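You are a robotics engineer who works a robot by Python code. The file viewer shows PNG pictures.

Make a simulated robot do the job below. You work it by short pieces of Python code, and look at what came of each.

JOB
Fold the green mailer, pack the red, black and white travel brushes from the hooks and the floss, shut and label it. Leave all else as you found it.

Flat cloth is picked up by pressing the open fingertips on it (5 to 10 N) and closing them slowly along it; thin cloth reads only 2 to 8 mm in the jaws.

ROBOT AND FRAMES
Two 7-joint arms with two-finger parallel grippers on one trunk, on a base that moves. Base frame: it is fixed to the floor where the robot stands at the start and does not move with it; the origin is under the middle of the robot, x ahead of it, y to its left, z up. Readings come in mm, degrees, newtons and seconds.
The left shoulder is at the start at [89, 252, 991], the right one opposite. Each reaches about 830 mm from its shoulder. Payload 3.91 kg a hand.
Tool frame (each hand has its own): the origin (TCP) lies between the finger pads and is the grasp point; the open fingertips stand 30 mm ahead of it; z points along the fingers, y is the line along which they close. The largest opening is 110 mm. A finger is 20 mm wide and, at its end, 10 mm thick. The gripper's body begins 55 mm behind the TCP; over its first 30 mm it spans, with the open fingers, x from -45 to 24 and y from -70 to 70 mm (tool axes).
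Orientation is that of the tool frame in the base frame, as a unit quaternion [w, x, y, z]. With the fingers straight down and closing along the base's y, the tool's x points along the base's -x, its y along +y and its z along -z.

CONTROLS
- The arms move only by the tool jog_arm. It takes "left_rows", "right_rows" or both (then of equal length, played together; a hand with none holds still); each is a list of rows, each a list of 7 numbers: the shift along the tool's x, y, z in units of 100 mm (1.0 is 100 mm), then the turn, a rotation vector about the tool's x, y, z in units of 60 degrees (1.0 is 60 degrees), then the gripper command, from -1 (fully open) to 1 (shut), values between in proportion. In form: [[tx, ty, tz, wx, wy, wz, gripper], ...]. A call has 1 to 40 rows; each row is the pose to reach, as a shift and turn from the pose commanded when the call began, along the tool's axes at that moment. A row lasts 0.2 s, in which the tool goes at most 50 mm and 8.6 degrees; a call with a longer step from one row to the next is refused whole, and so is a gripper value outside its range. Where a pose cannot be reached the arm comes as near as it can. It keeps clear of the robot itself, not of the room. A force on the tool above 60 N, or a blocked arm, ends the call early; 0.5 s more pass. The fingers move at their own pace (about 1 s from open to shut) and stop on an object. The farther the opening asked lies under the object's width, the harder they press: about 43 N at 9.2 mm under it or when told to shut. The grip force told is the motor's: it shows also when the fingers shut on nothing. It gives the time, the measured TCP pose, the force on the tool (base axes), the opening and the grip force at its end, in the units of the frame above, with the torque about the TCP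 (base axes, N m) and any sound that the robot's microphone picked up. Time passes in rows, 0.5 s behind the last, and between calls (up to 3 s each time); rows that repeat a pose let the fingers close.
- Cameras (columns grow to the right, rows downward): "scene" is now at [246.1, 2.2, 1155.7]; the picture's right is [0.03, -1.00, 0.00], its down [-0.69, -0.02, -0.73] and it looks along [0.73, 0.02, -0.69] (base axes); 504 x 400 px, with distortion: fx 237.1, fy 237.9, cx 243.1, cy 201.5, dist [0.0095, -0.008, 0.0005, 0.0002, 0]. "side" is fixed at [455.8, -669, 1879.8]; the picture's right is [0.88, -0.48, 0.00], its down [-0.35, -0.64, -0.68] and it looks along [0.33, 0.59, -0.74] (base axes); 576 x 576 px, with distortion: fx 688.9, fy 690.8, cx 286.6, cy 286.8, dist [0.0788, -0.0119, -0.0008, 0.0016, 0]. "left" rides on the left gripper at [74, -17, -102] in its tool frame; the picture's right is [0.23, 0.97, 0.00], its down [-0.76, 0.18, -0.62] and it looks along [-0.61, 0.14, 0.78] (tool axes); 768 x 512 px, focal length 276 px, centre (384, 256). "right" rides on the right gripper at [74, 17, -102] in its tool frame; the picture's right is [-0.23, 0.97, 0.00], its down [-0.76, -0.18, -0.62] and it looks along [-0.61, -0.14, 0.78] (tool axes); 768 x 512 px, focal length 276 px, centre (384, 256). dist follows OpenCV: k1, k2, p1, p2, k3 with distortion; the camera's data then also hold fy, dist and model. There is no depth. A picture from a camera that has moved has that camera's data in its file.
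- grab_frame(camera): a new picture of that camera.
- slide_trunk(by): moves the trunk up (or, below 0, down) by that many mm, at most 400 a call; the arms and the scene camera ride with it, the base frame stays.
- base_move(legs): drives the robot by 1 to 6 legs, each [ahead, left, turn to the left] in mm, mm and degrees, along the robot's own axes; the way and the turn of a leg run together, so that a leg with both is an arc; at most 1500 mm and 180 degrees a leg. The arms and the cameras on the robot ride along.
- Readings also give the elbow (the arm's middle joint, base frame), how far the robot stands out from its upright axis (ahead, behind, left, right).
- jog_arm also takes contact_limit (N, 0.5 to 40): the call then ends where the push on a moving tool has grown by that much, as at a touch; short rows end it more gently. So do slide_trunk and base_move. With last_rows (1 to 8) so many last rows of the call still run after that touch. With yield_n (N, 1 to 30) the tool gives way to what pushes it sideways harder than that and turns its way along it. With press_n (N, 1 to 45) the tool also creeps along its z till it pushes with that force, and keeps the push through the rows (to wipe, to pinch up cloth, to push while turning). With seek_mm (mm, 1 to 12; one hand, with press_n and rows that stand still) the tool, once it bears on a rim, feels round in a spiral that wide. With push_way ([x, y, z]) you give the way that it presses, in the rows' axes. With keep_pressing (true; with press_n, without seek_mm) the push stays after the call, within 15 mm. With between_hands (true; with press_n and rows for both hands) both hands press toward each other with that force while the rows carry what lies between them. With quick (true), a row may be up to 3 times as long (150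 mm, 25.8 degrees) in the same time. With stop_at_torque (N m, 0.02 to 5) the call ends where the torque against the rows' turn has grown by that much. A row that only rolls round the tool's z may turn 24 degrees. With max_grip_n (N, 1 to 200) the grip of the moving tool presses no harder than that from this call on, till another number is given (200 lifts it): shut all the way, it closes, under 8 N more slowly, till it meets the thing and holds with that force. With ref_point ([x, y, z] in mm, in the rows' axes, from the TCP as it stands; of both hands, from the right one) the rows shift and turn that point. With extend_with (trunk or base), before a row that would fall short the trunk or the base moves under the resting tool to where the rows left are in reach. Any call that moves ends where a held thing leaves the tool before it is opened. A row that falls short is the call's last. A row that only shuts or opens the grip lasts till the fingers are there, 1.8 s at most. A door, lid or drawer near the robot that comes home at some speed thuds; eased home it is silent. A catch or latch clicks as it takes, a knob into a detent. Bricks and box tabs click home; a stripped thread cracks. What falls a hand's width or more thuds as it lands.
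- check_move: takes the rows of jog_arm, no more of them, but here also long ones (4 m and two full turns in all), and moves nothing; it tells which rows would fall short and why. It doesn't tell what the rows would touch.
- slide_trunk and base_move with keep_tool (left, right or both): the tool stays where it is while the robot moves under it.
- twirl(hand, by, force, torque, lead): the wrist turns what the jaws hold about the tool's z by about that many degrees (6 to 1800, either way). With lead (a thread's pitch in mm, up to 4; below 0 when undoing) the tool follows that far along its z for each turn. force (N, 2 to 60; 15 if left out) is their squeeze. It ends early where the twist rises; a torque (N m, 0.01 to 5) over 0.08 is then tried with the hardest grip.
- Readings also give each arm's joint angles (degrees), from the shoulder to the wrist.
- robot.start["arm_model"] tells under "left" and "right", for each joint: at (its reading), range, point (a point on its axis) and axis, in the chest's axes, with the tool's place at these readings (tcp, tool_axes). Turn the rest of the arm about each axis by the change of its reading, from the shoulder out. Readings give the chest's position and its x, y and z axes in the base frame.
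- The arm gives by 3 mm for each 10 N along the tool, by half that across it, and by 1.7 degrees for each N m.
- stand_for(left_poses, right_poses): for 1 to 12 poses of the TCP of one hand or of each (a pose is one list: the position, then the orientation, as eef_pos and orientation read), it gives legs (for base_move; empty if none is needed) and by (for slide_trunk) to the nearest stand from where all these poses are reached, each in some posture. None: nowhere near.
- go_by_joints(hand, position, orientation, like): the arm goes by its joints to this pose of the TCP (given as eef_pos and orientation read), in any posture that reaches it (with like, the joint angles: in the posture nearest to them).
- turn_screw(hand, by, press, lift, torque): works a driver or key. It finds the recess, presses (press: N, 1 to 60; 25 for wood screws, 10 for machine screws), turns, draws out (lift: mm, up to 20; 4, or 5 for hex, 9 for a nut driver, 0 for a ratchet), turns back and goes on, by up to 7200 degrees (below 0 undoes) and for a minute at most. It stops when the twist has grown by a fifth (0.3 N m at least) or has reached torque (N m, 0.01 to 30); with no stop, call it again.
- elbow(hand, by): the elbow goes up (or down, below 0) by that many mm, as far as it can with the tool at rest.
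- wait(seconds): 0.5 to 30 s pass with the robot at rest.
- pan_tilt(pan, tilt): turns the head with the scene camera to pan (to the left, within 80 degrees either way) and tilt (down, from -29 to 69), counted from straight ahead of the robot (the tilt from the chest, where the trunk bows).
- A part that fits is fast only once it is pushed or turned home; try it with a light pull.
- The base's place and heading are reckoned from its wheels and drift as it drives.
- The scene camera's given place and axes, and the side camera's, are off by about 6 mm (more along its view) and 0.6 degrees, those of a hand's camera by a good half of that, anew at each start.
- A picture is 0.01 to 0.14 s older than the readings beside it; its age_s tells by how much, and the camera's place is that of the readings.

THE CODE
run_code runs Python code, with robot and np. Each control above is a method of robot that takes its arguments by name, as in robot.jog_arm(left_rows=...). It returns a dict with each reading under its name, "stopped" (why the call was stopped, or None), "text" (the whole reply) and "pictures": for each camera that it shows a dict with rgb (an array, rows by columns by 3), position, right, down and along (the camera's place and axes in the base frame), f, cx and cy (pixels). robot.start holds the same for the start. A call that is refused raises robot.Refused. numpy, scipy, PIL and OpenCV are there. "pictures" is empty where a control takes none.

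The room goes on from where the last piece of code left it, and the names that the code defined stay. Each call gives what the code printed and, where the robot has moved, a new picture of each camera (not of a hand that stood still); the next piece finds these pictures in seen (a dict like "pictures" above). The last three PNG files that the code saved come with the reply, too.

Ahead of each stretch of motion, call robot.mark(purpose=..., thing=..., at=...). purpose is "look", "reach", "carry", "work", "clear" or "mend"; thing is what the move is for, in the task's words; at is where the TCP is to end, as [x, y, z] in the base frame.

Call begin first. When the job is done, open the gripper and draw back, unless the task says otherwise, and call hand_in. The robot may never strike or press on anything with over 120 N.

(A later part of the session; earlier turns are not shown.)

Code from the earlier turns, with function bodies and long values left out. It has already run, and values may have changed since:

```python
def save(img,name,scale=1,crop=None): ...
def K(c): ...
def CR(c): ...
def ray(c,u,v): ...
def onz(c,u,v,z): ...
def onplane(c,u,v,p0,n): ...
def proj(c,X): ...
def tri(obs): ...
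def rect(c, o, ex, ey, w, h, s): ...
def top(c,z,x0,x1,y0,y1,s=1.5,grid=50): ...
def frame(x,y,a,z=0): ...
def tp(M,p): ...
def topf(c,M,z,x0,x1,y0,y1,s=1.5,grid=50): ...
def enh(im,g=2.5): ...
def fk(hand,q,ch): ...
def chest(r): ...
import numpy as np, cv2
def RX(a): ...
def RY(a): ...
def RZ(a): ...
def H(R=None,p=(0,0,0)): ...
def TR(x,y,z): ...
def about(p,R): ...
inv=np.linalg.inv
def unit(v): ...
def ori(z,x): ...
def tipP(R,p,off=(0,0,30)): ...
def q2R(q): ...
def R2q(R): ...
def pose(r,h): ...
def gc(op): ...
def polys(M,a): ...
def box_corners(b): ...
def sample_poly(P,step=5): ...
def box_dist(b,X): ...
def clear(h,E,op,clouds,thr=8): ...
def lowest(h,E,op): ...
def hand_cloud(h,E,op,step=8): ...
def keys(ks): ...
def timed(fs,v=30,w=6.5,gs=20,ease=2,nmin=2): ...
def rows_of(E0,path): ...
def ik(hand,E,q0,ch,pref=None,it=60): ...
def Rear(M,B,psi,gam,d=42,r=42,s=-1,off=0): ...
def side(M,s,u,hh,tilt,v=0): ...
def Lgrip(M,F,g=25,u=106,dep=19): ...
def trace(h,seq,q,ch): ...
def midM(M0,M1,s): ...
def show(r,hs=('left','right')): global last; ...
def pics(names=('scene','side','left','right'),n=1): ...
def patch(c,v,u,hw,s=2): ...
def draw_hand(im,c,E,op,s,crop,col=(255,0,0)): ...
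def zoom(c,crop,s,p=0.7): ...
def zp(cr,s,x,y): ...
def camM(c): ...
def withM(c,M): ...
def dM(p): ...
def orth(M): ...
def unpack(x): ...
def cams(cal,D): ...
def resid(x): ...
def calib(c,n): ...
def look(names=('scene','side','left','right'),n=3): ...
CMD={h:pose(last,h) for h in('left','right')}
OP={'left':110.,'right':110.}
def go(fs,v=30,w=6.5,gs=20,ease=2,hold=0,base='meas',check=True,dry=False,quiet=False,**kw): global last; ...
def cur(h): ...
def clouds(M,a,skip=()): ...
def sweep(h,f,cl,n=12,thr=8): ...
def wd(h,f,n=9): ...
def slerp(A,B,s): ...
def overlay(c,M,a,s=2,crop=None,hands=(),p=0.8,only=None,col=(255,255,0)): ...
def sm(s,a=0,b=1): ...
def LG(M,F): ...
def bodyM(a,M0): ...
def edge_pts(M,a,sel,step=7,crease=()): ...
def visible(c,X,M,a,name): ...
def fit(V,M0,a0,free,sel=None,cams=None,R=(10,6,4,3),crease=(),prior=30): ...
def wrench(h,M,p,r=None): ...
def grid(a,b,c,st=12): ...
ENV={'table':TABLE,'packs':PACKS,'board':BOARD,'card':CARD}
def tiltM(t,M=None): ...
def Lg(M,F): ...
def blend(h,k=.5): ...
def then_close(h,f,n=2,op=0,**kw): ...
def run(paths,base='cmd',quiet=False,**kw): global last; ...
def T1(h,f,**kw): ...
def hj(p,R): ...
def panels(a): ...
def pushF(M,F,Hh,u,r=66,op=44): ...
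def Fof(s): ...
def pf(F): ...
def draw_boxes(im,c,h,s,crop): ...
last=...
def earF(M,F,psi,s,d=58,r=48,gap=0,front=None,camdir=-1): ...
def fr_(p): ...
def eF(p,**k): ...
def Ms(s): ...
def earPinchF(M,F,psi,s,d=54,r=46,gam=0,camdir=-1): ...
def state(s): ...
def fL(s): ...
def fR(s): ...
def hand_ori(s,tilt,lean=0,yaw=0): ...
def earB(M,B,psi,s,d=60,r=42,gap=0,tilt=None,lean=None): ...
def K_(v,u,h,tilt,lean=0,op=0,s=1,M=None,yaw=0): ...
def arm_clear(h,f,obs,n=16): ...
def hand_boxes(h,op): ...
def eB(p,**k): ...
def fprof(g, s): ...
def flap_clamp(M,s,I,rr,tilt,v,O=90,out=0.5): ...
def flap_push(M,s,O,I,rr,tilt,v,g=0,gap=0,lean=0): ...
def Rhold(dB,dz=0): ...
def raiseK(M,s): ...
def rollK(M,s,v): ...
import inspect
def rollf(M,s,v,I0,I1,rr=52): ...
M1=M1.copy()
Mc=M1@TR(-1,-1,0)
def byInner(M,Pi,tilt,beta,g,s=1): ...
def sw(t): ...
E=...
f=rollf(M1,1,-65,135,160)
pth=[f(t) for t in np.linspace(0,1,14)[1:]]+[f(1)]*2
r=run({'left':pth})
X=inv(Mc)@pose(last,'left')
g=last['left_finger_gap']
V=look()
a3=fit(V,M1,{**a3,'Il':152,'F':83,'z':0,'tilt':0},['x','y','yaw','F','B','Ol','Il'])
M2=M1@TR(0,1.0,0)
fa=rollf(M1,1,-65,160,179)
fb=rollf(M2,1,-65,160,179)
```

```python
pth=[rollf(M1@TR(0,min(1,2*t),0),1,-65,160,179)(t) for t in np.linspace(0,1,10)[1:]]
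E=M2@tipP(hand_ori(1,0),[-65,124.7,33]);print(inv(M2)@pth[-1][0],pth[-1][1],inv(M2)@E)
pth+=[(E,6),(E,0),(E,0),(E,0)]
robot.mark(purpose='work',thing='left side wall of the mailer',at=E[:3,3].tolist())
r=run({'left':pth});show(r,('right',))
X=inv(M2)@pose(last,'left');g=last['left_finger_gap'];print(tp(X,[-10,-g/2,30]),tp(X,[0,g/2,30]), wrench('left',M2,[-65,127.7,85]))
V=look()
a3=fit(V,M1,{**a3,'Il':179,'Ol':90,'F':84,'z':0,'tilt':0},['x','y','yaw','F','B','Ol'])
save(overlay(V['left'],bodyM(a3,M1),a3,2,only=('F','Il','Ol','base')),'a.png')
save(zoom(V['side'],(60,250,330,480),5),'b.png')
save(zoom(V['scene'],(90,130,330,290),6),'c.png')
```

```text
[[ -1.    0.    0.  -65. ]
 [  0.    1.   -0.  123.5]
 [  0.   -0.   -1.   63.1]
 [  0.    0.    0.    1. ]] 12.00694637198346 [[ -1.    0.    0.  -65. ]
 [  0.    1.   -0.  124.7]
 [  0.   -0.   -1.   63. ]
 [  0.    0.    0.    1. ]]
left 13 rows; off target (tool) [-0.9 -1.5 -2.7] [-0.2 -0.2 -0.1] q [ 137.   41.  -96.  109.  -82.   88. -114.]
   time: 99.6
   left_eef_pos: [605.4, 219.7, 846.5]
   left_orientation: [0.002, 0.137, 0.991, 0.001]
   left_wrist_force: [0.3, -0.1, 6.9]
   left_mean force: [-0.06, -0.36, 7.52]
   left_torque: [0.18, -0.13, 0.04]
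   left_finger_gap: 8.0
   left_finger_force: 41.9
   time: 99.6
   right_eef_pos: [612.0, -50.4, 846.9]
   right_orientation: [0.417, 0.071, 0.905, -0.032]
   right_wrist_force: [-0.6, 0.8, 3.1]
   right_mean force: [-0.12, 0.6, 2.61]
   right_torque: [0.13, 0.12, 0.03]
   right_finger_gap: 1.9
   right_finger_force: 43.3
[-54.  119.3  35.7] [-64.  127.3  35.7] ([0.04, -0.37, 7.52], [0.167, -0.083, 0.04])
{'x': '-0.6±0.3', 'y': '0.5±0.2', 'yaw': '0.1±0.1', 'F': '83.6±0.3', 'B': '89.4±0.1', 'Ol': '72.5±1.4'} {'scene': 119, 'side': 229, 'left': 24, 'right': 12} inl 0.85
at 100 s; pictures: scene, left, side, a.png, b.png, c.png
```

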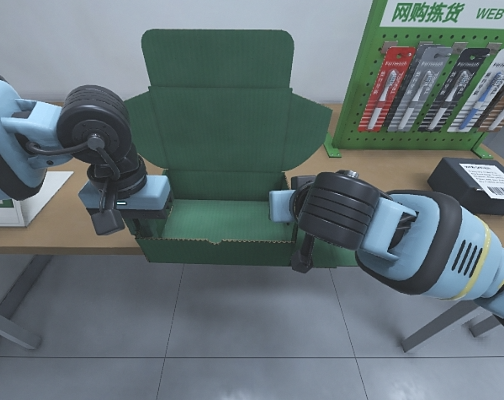

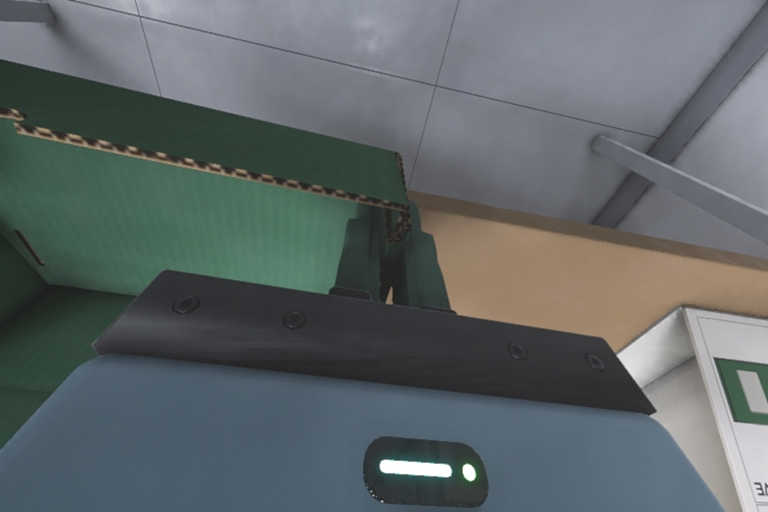

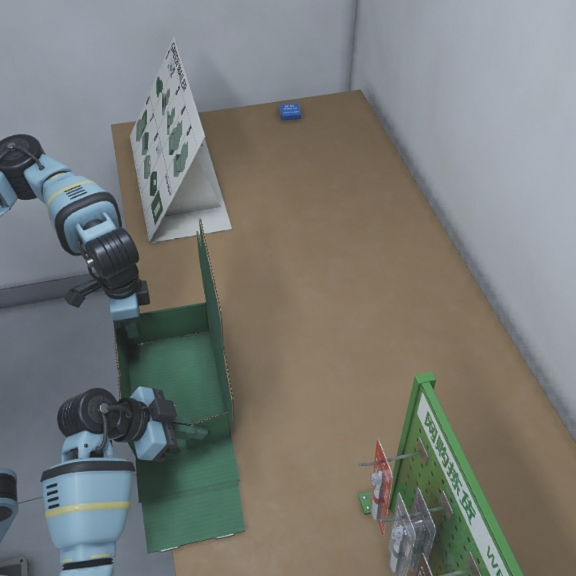

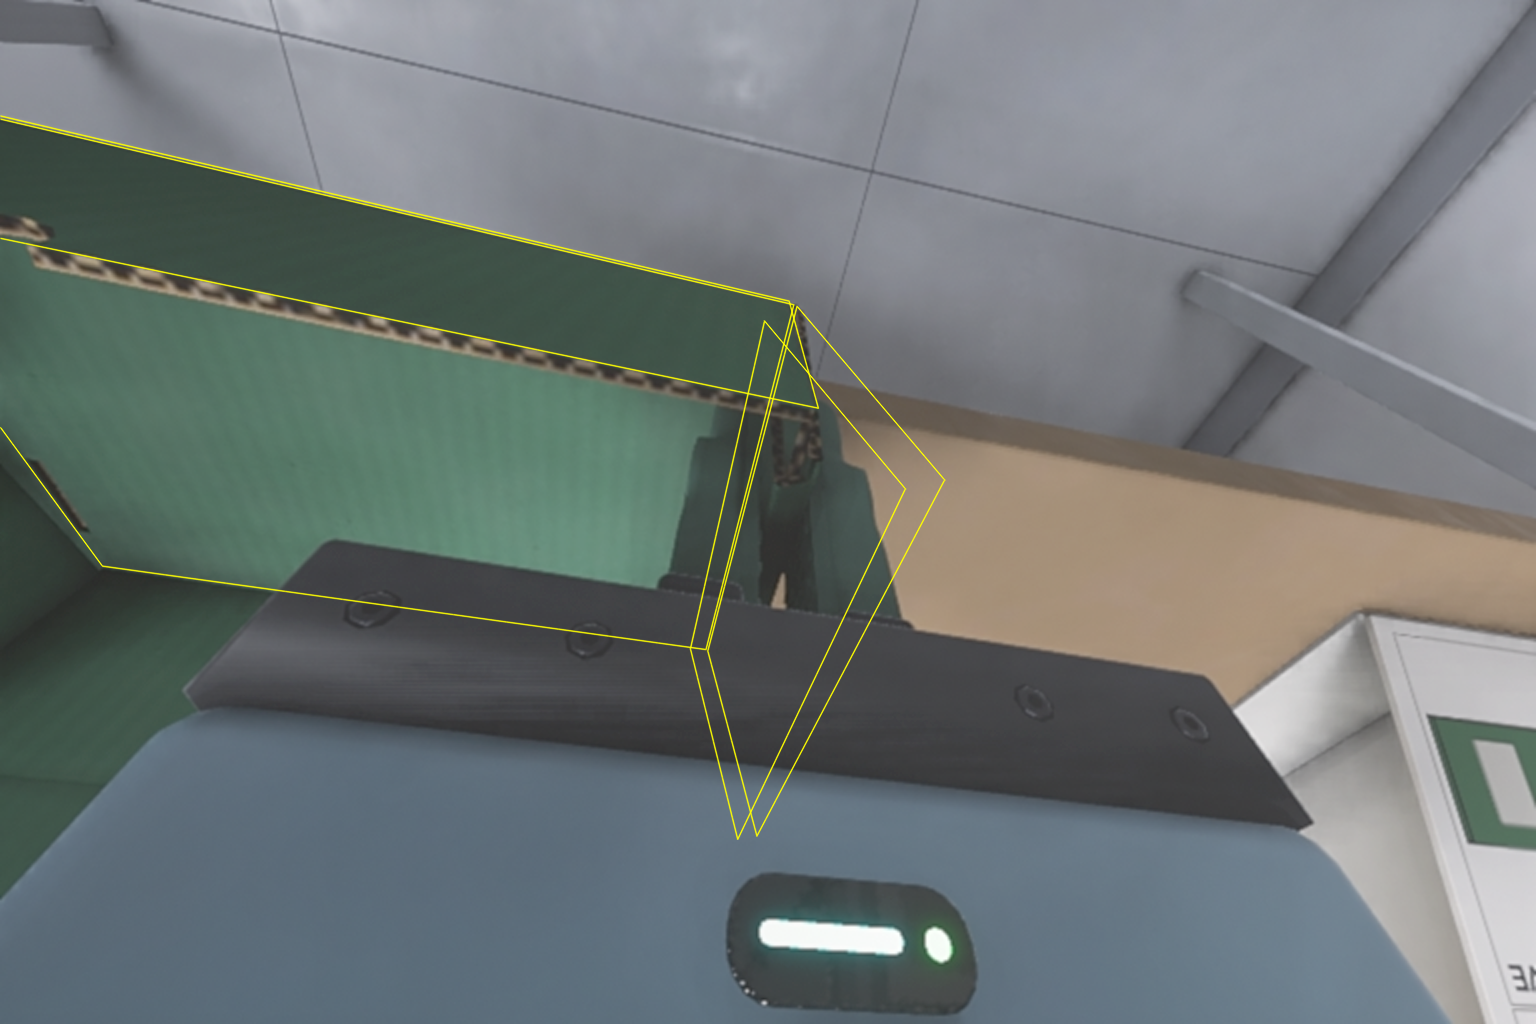

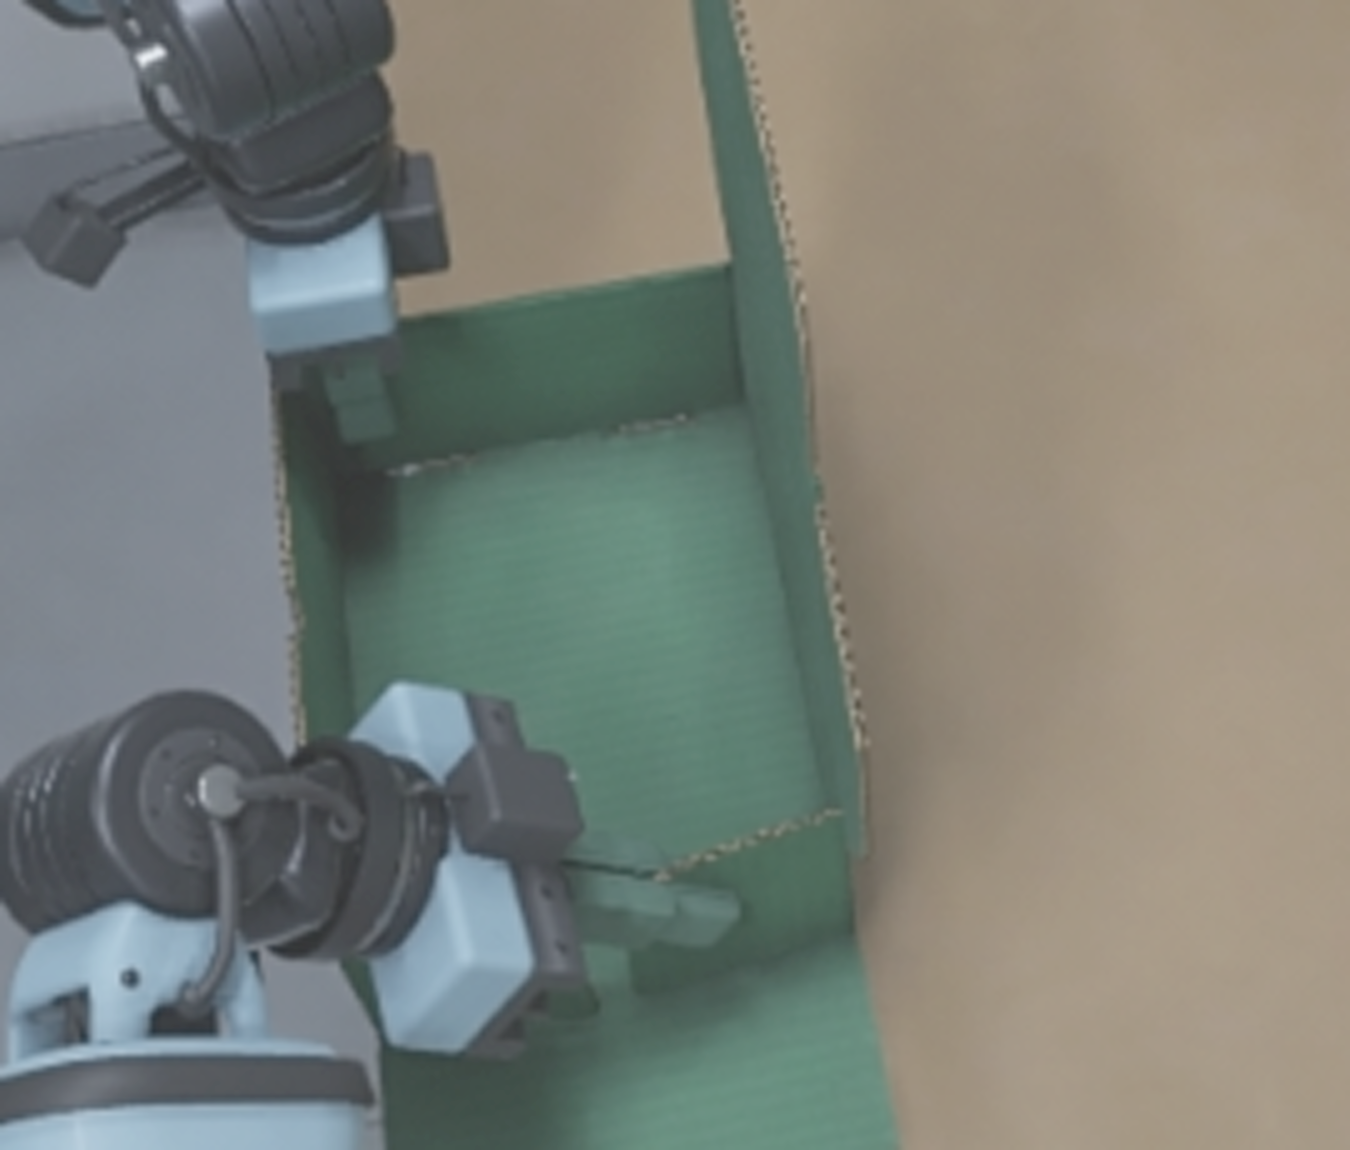

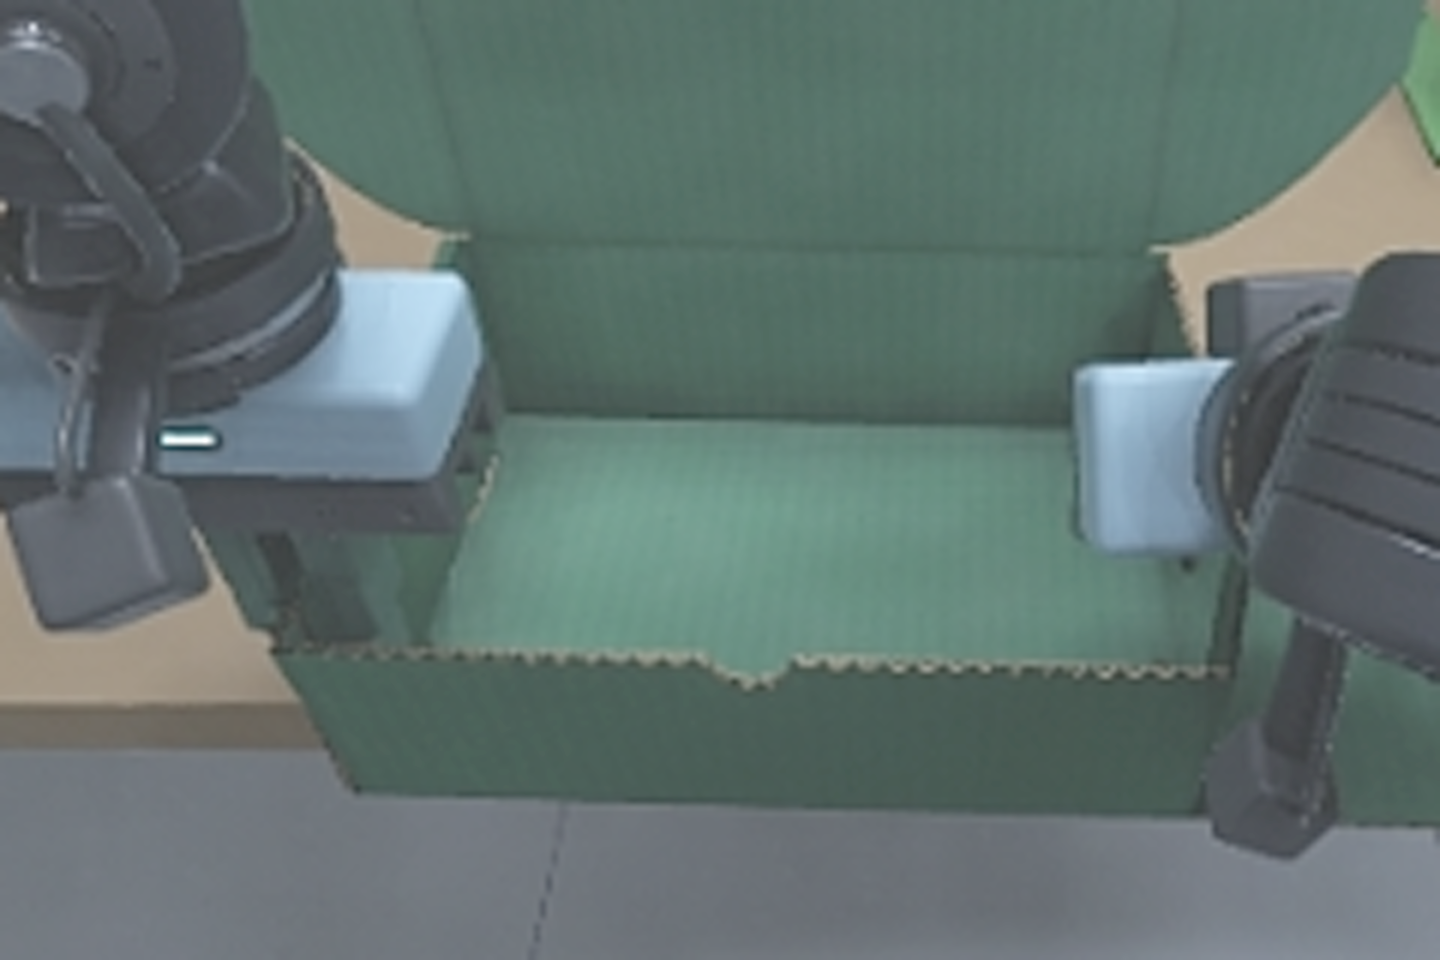

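```python
print(r['text']);print([k for k in r.keys()])
V=look(n=5)
save(zoom(V['side'],(120,320,230,360),12,p=.55),'a.png')
save(zoom(V['right'],(568,0,768,250),5,p=.5),'b.png')
save(zoom(V['left'],(340,140,460,310),7,p=.45),'c.png')
```

```text
time: 99.6
left_eef_pos: [605.4, 219.7, 846.5]
left_orientation: [0.002, 0.137, 0.991, 0.001]
left_wrist_force: [0.3, -0.1, 6.9]
left_mean force: [-0.06, -0.36, 7.52]
left_torque: [0.18, -0.13, 0.04]
left_finger_gap: 8.0
left_finger_force: 41.9
left_joint angles: [137.4, 40.6, -96.1, 108.6, -81.9, 88.5, -113.6]
left_elbow: [531.6, 522.3, 1039.7]
right_eef_pos: [612.0, -50.4, 846.9]
right_orientation: [0.417, 0.071, 0.905, -0.032]
right_wrist_force: [-0.6, 0.8, 3.1]
right_mean force: [-0.12, 0.6, 2.61]
right_torque: [0.13, 0.12, 0.03]
right_finger_gap: 1.9
right_finger_force: 43.3
right_joint angles: [99.4, 27.6, -64.1, 118.9, 26.2, -94.7, 65.4]
right_elbow: [336.5, -281.0, 863.8]
left joints allow a turn about the tool's z of: [50.0, -290.0]
trunk travel left (down, up): [-250.0, 265.0]
robot x, y, heading: [74.2, 179.7, -14.7]
stands out: [607.0, 322.0, 512.0, 454.0]
chest position: [145.9, 160.9, 1004.0]
chest axes: [[0.7808, -0.2045, -0.5904], [0.2535, 0.9673, 0.0001], [0.5711, -0.1498, 0.8071]]
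head pan, tilt: [1.5, 43.3]
['stopped', 'text', 'time', 'left_eef_pos', 'left_orientation', 'left_wrist_force', 'left_mean force', 'left_torque', 'left_finger_gap', 'left_finger_force', 'left_joint angles', 'left_elbow', 'right_eef_pos', 'right_orientation', 'right_wrist_force', 'right_mean force', 'right_torque', 'right_finger_gap', 'right_finger_force', 'right_joint angles', 'right_elbow', "left joints allow a turn about the tool's z of", 'trunk travel left (down, up)', 'robot x, y, heading', 'stands out', 'chest position', 'chest axes', 'head pan, tilt', 'pictures']
at 100 s; pictures: a.png, b.png, c.png
```

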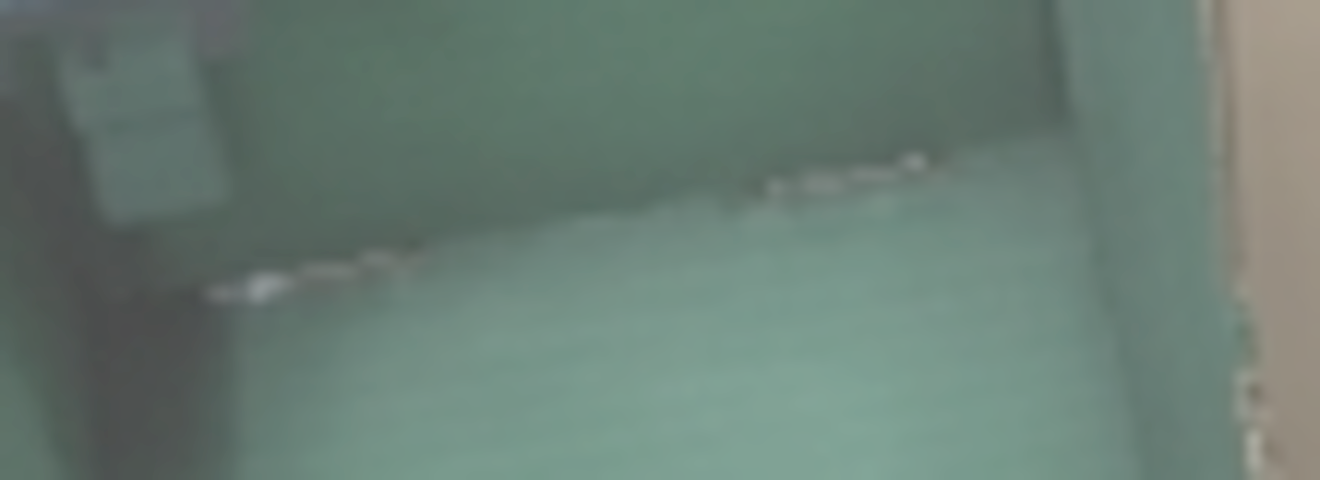

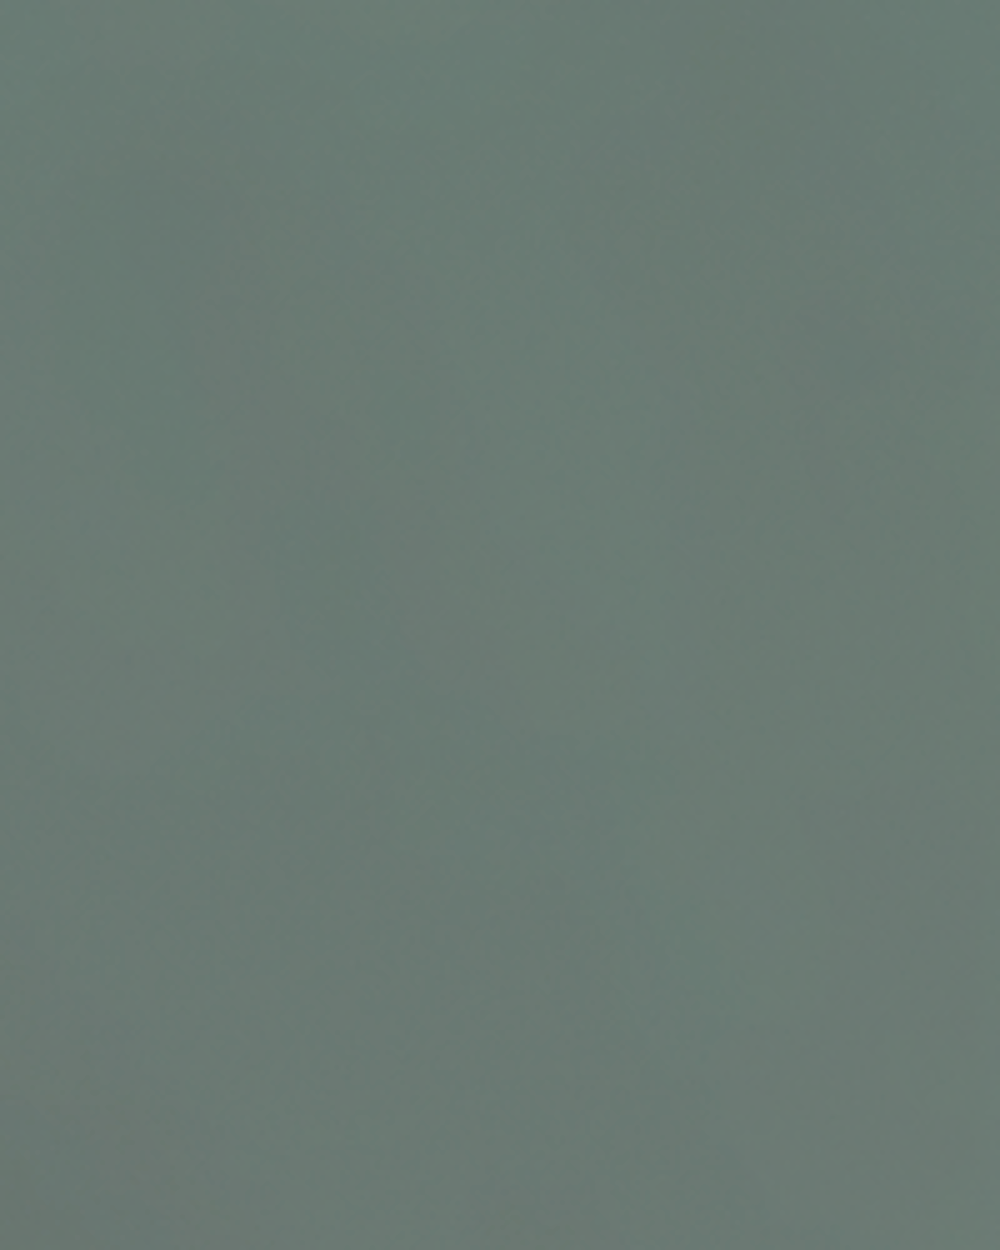

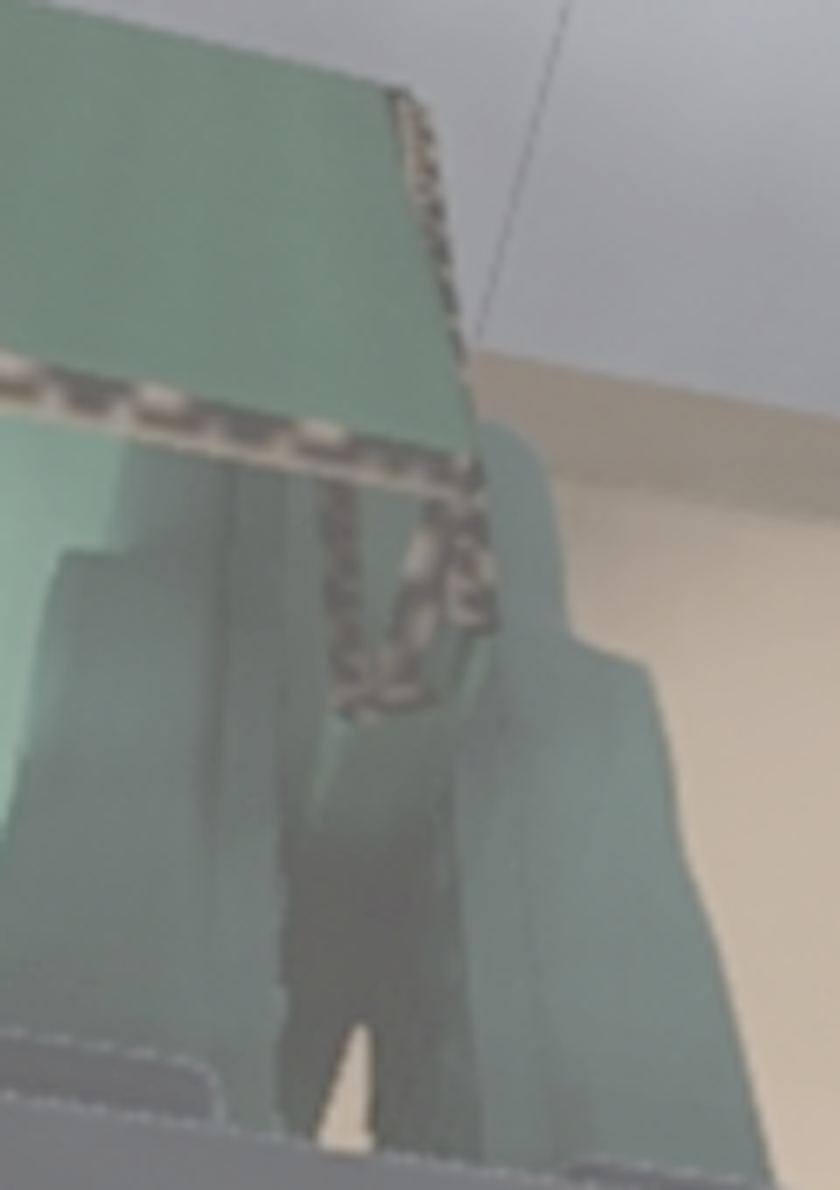

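```python
M3=bodyM({**a3,'z':0,'tilt':0,'roll':0},M1)
c=V['left']
def onbox(c,px,M,axis,val):
    o=tp(inv(M),np.array(c['position']));d=M[:3,:3].T@np.array(ray(c,px)).ravel()
    return o+d*(val-o[axis])/d[axis]
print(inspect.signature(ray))
for nm,px in [('inner top',(388.8,240.5)),('outer top',(408,229.3)),('strip end',(400.5,239.5)),('inner edge low',(388.3,210)),('F top',(407,207)),('F top2',(345,193.5))]:
    print(nm,[onbox(c,px,M3,0,v).round(1).tolist() for v in(-84,-82,-80)])
print(onbox(c,(345,193.5),M3,2,83))
print(tp(inv(M3),np.array(c['position'])))
save(overlay(c,M3,{**a3,'Ol':90,'Il':180,'Fel':90},10,crop=(350,170,440,280),p=.45,only=('F','Il','Ol','Sl','Fel')),'a.png')
save(overlay(V['side'],M3,{**a3,'Ol':90,'Il':180,'Fel':90},12,crop=(110,290,230,360),p=.55,only=('Il','Sl','base')),'b.png')
```

```text
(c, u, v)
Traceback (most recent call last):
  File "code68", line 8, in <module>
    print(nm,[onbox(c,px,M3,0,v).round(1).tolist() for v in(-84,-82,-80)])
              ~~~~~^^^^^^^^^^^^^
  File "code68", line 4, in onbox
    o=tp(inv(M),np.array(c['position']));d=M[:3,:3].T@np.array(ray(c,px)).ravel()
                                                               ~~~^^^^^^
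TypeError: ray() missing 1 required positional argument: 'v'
at 100 s; pictures: none, as the robot has not moved
```

```python
def onbox(c,px,M,axis,val):
    o=tp(inv(M),np.array(c['position']));d=M[:3,:3].T@np.array(ray(c,*px)).ravel()
    return o+d*(val-o[axis])/d[axis]
for nm,px in [('inner top',(388.8,240.5)),('outer top',(408,229.3)),('strip end',(400.5,239.5)),('inner edge low',(388.3,210)),('F top',(407,207)),('F top2',(345,193.5))]:
    print(nm,[onbox(c,px,M3,0,v).round(1).tolist() for v in(-84,-82,-80)])
print(onbox(c,(345,193.5),M3,2,83))
print(tp(inv(M3),np.array(c['position'])))
save(overlay(c,M3,{**a3,'Ol':90,'Il':180,'Fel':90},10,crop=(350,170,440,280),p=.45,only=('F','Il','Ol','Sl','Fel')),'a.png')
save(overlay(V['side'],M3,{**a3,'Ol':90,'Il':180,'Fel':90},12,crop=(110,290,230,360),p=.55,only=('Il','Sl','base')),'b.png')
```

```text
Traceback (most recent call last):
  File "code69", line 5, in <module>
    print(nm,[onbox(c,px,M3,0,v).round(1).tolist() for v in(-84,-82,-80)])
              ~~~~~^^^^^^^^^^^^^
  File "code69", line 2, in onbox
    o=tp(inv(M),np.array(c['position']));d=M[:3,:3].T@np.array(ray(c,*px)).ravel()
                                           ~~~~~~~~~~^~~~~~~~~~~~~~~~~~~~~~~~~~~~~
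ValueError: matmul: Input operand 1 has a mismatch in its core dimension 0, with gufunc signature (n?,k),(k,m?)->(n?,m?) (size 6 is different from 3)
at 100 s; pictures: none, as the robot has not moved
```

```python
def onbox(c,px,M,axis,val):
    o,d=ray(c,*px);o=tp(inv(M),np.array(o));d=M[:3,:3].T@np.array(d)
    return o+d*(val-o[axis])/d[axis]
for nm,px in [('inner top',(388.8,240.5)),('outer top',(408,229.3)),('strip end',(400.5,239.5)),('inner edge low',(388.3,210)),('F top',(407,207)),('F top2',(345,193.5))]:
    print(nm,[onbox(c,px,M3,0,v).round(1).tolist() for v in(-84,-82,-80)])
print(onbox(c,(345,193.5),M3,2,83))
print(tp(inv(M3),np.array(c['position'])))
save(overlay(c,M3,{**a3,'Ol':90,'Il':180,'Fel':90},10,crop=(350,170,440,280),p=.45,only=('F','Il','Ol','Sl','Fel')),'a.png')
save(overlay(V['side'],M3,{**a3,'Ol':90,'Il':180,'Fel':90},12,crop=(110,290,230,360),p=.55,only=('Il','Sl','base')),'b.png')
```

```text
inner top [[-84.0, 120.5, 91.4], [-82.0, 121.0, 88.6], [-80.0, 121.6, 85.7]]
outer top [[-84.0, 127.8, 82.3], [-82.0, 128.6, 79.1], [-80.0, 129.4, 75.8]]
strip end [[-84.0, 124.6, 89.6], [-82.0, 125.3, 86.7], [-80.0, 126.0, 83.7]]
inner edge low [[-84.0, 120.7, 71.2], [-82.0, 121.2, 67.5], [-80.0, 121.7, 63.9]]
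F top [[-84.0, 128.6, 65.6], [-82.0, 129.4, 61.7], [-80.0, 130.3, 57.9]]
F top2 [[-84.0, 103.1, 65.0], [-82.0, 103.0, 61.1], [-80.0, 102.8, 57.2]]
[-93.2 103.8  83. ]
[-135.7  106.7  165.7]
at 100 s; pictures: a.png, b.png
```

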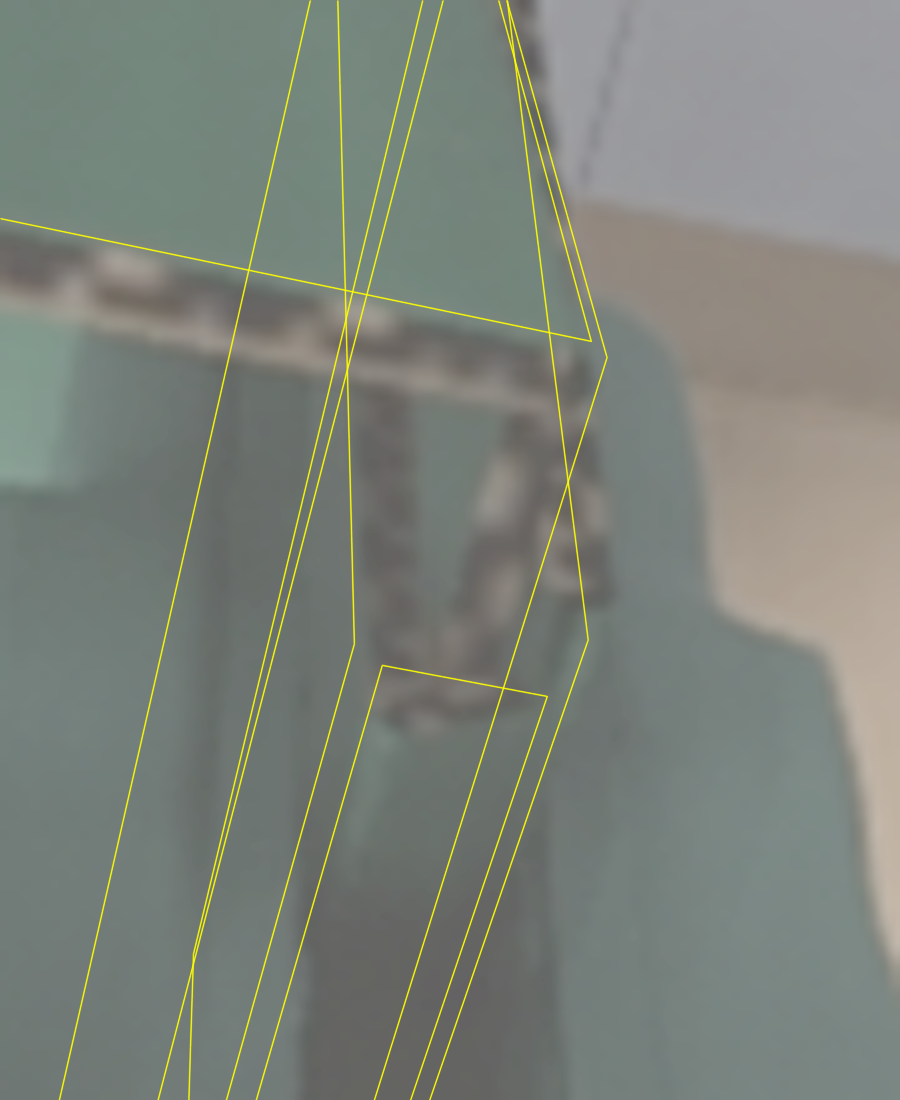

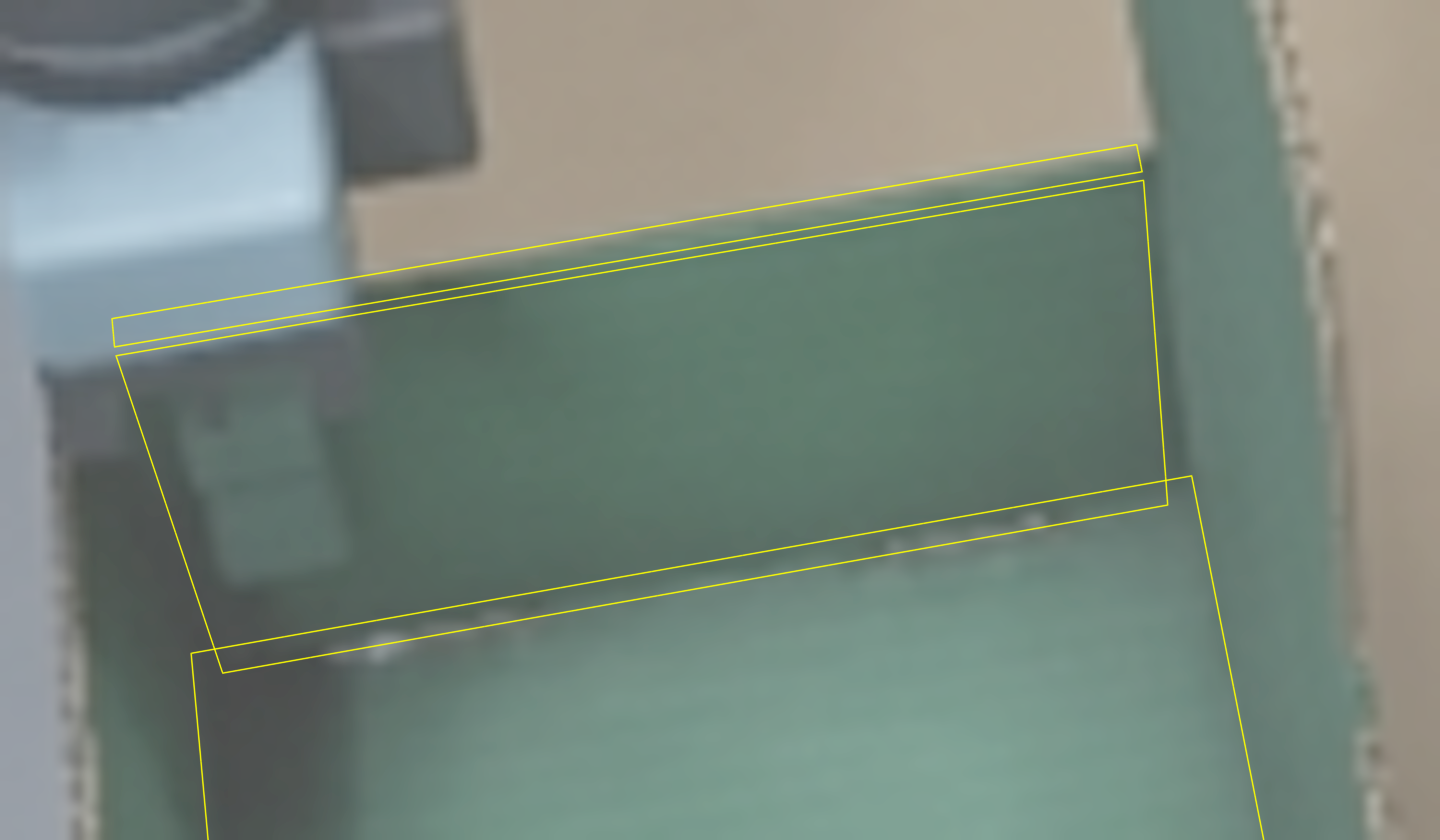

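```python
X=inv(M3)@pose(last,'left');print(tp(X,[0,0,30]))
u0=tp(inv(M3)@CMD['left'],[0,0,30])[1]-0.7;v0=tp(X,[0,0,30])[0]
def dn(t): return M3@tipP(hand_ori(1,0,-12*min(1,1.4*t)),[v0-3*t,u0,33-25*t]),0
aa={**a3,'Ol':90,'Il':180,'Fel':90,'Bel':90}
E=dn(1)[0];Xe=inv(M3)@E;print(tp(Xe,[-45,0,-56]),tp(Xe,[-23,0,-55]),tp(Xe,[-10,0,30]),tp(Xe,[10,0,30]))
print(clear('left',E,8.5,clouds(M3,aa),12))
print(arm_clear('left',dn,{**ENV,**clouds(M3,aa)}))
pth=[dn(t) for t in np.linspace(0,1,9)]+[dn(1)]
robot.mark(purpose='work',thing='tabs of the left side wall',at=E[:3,3].tolist())
r=run({'left':pth},max_grip_n=10);show(r,('right',))
X=inv(M3)@pose(last,'left');print(tp(X,[0,0,30]),tp(X,[-45,0,-56]), wrench('left',M3,[-65,124.7,20]))
V=look(n=5)
save(zoom(V['side'],(100,280,230,360),10,p=.55),'a.png')
save(zoom(V['left'],(340,140,460,310),7,p=.45),'c.png')
```

```text
[-63.2 123.9  35.7]
[ -4.3 124.7  82.8] [-26.  124.7  86.4] [-56.4 124.7   5.9] [-76.  124.7  10.1]
[('f+', 'base', 6.5), ('f-', 'base', 5.9), ('f+', 'F', 11.0), ('f-', 'F', 10.0), ('f+', 'Fel', 2.9), ('f-', 'Fel', 5.6), ('F+', 'Fel', 2.9), ('F-', 'Fel', 5.6), ('c+', 'Fel', 2.9), ('c-', 'Fel', 5.6), ('body', 'Fel', 4.5), ('conn', 'Fel', 6.7), ('f+', 'Ol', 1.2), ('f-', 'Ol', 7.3), ('F+', 'Ol', 1.2), ('F-', 'Ol', 7.3), ('c+', 'Ol', 1.2), ('c-', 'Ol', 7.3), ('body', 'Ol', 2.2), ('conn', 'Ol', -1.8), ('F+', 'Sl', 9.9), ('F-', 'Sl', 9.6), ('c+', 'Sl', 2.2), ('c-', 'Sl', 0.3), ('body', 'Sl', 0.4), ('conn', 'Sl', -2.7), ('f+', 'Il', 9.2), ('f-', 'Il', -0.7), ('F+', 'Il', 9.2), ('F-', 'Il', -0.7), ('c+', 'Il', 9.2), ('c-', 'Il', -0.7), ('body', 'Il', 2.0), ('conn', 'Il', -1.9)]
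{'L': (52, 0.73), 'T': (55, 0.73), 'Wl': (52, 0.73)}
left 10 rows; off target (tool) [-0.4 -0.3 -4.7] [-0.2 -0.3 -0. ] q [ 133.   37.  -96.   98.  -75.   93. -120.]
   time: 102.2
   left_eef_pos: [610.1, 218.9, 822.6]
   left_orientation: [-0.101, 0.136, 0.985, 0.015]
   left_wrist_force: [2.1, 1.3, 12.6]
   left_torque: [0.05, -0.01, -0.03]
   left_finger_gap: 9.0
   left_finger_force: 7.7
   time: 102.2
   right_eef_pos: [611.9, -50.8, 846.7]
   right_orientation: [0.418, 0.073, 0.905, -0.034]
   right_wrist_force: [-0.6, -0.5, 2.4]
   right_torque: [0.1, 0.0, -0.02]
   right_finger_gap: 1.9
   right_finger_force: 43.2
[-64.6 124.4  12.4] [ -3.1 124.2  87.5] ([1.67, 1.81, 12.6], [0.007, -0.041, -0.018])
at 102 s; pictures: scene, left, side, a.png, c.png
```

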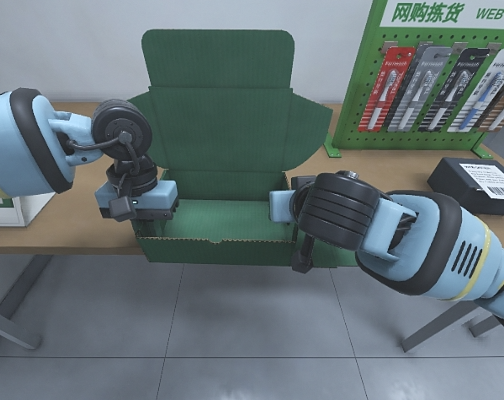

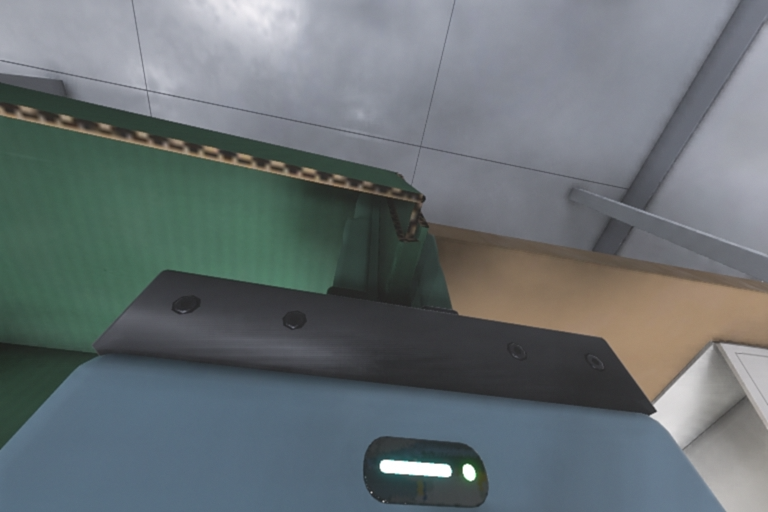

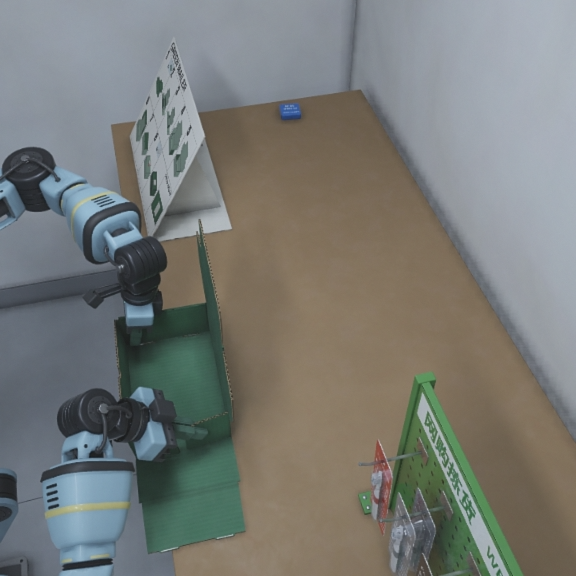

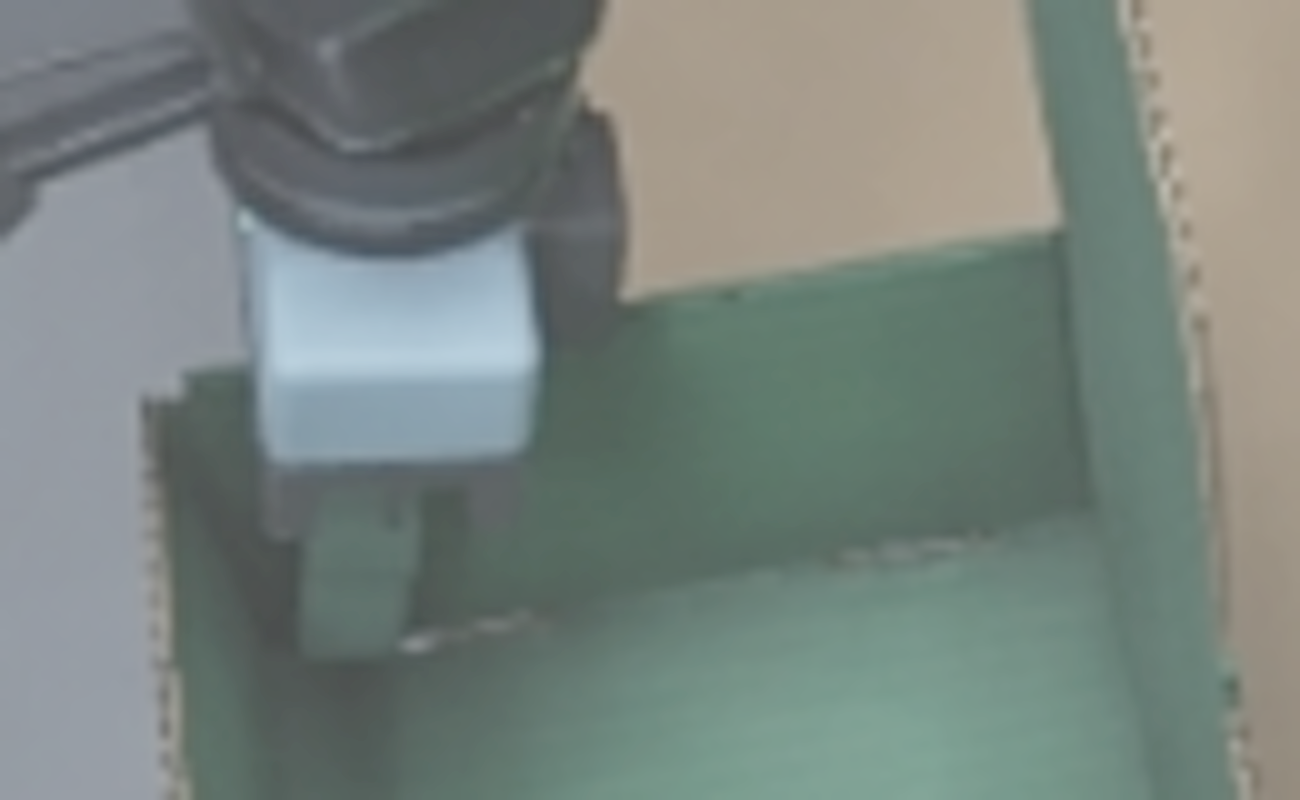

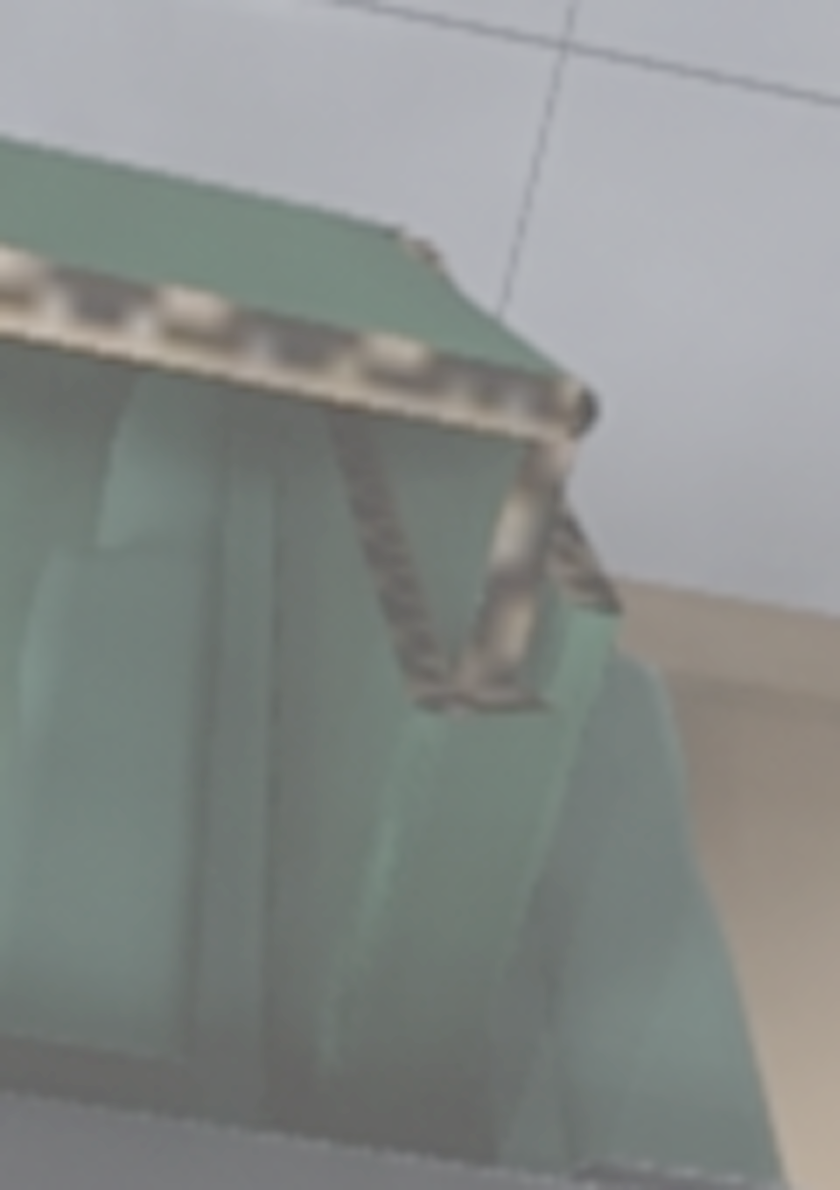

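```python
E=TR(0,0,-13)@CMD['left']
pth=[(TR(0,0,-13*t)@CMD['left'],0) for t in np.linspace(0,1,6)[1:]]+[(E,0)]*3
robot.mark(purpose='work',thing='tabs of the left side wall',at=E[:3,3].tolist())
r=run({'left':pth});show(r,('right',))
X=inv(M3)@pose(last,'left');print(tp(X,[0,0,30]),tp(X,[-45,0,-56]), wrench('left',M3,[-65,124.7,20]))
V=look(n=5)
save(zoom(V['side'],(100,280,230,360),10,p=.55),'a.png')
save(zoom(V['left'],(340,140,460,310),7,p=.45),'c.png')
```

```text
left 8 rows; off target (tool) [  1.6  -1.4 -13.5] [-0.3 -1.   0.2] q [ 133.   37.  -96.   99.  -76.   92. -120.]
   time: 103.9
   left_eef_pos: [609.7, 217.9, 818.7]
   left_orientation: [-0.095, 0.138, 0.986, 0.015]
   left_wrist_force: [0.8, 3.9, 26.5]
   left_mean force: [0.36, 4.16, 27.42]
   left_torque: [0.03, -0.32, -0.13]
   left_finger_gap: 9.0
   left_finger_force: 8.3
   time: 103.9
   right_eef_pos: [611.6, -50.9, 846.7]
   right_orientation: [0.419, 0.073, 0.905, -0.034]
   right_wrist_force: [0.6, -1.6, 1.3]
   right_mean force: [1.1, -0.55, 1.48]
   right_torque: [0.13, -0.05, -0.01]
   right_finger_gap: 1.9
   right_finger_force: 42.8
[-64.4 123.4   8.5] [ -3.8 122.8  84.3] ([-0.78, 4.08, 27.42], [0.004, -0.488, -0.105])
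at 104 s; pictures: scene, left, side, a.png, c.png
```

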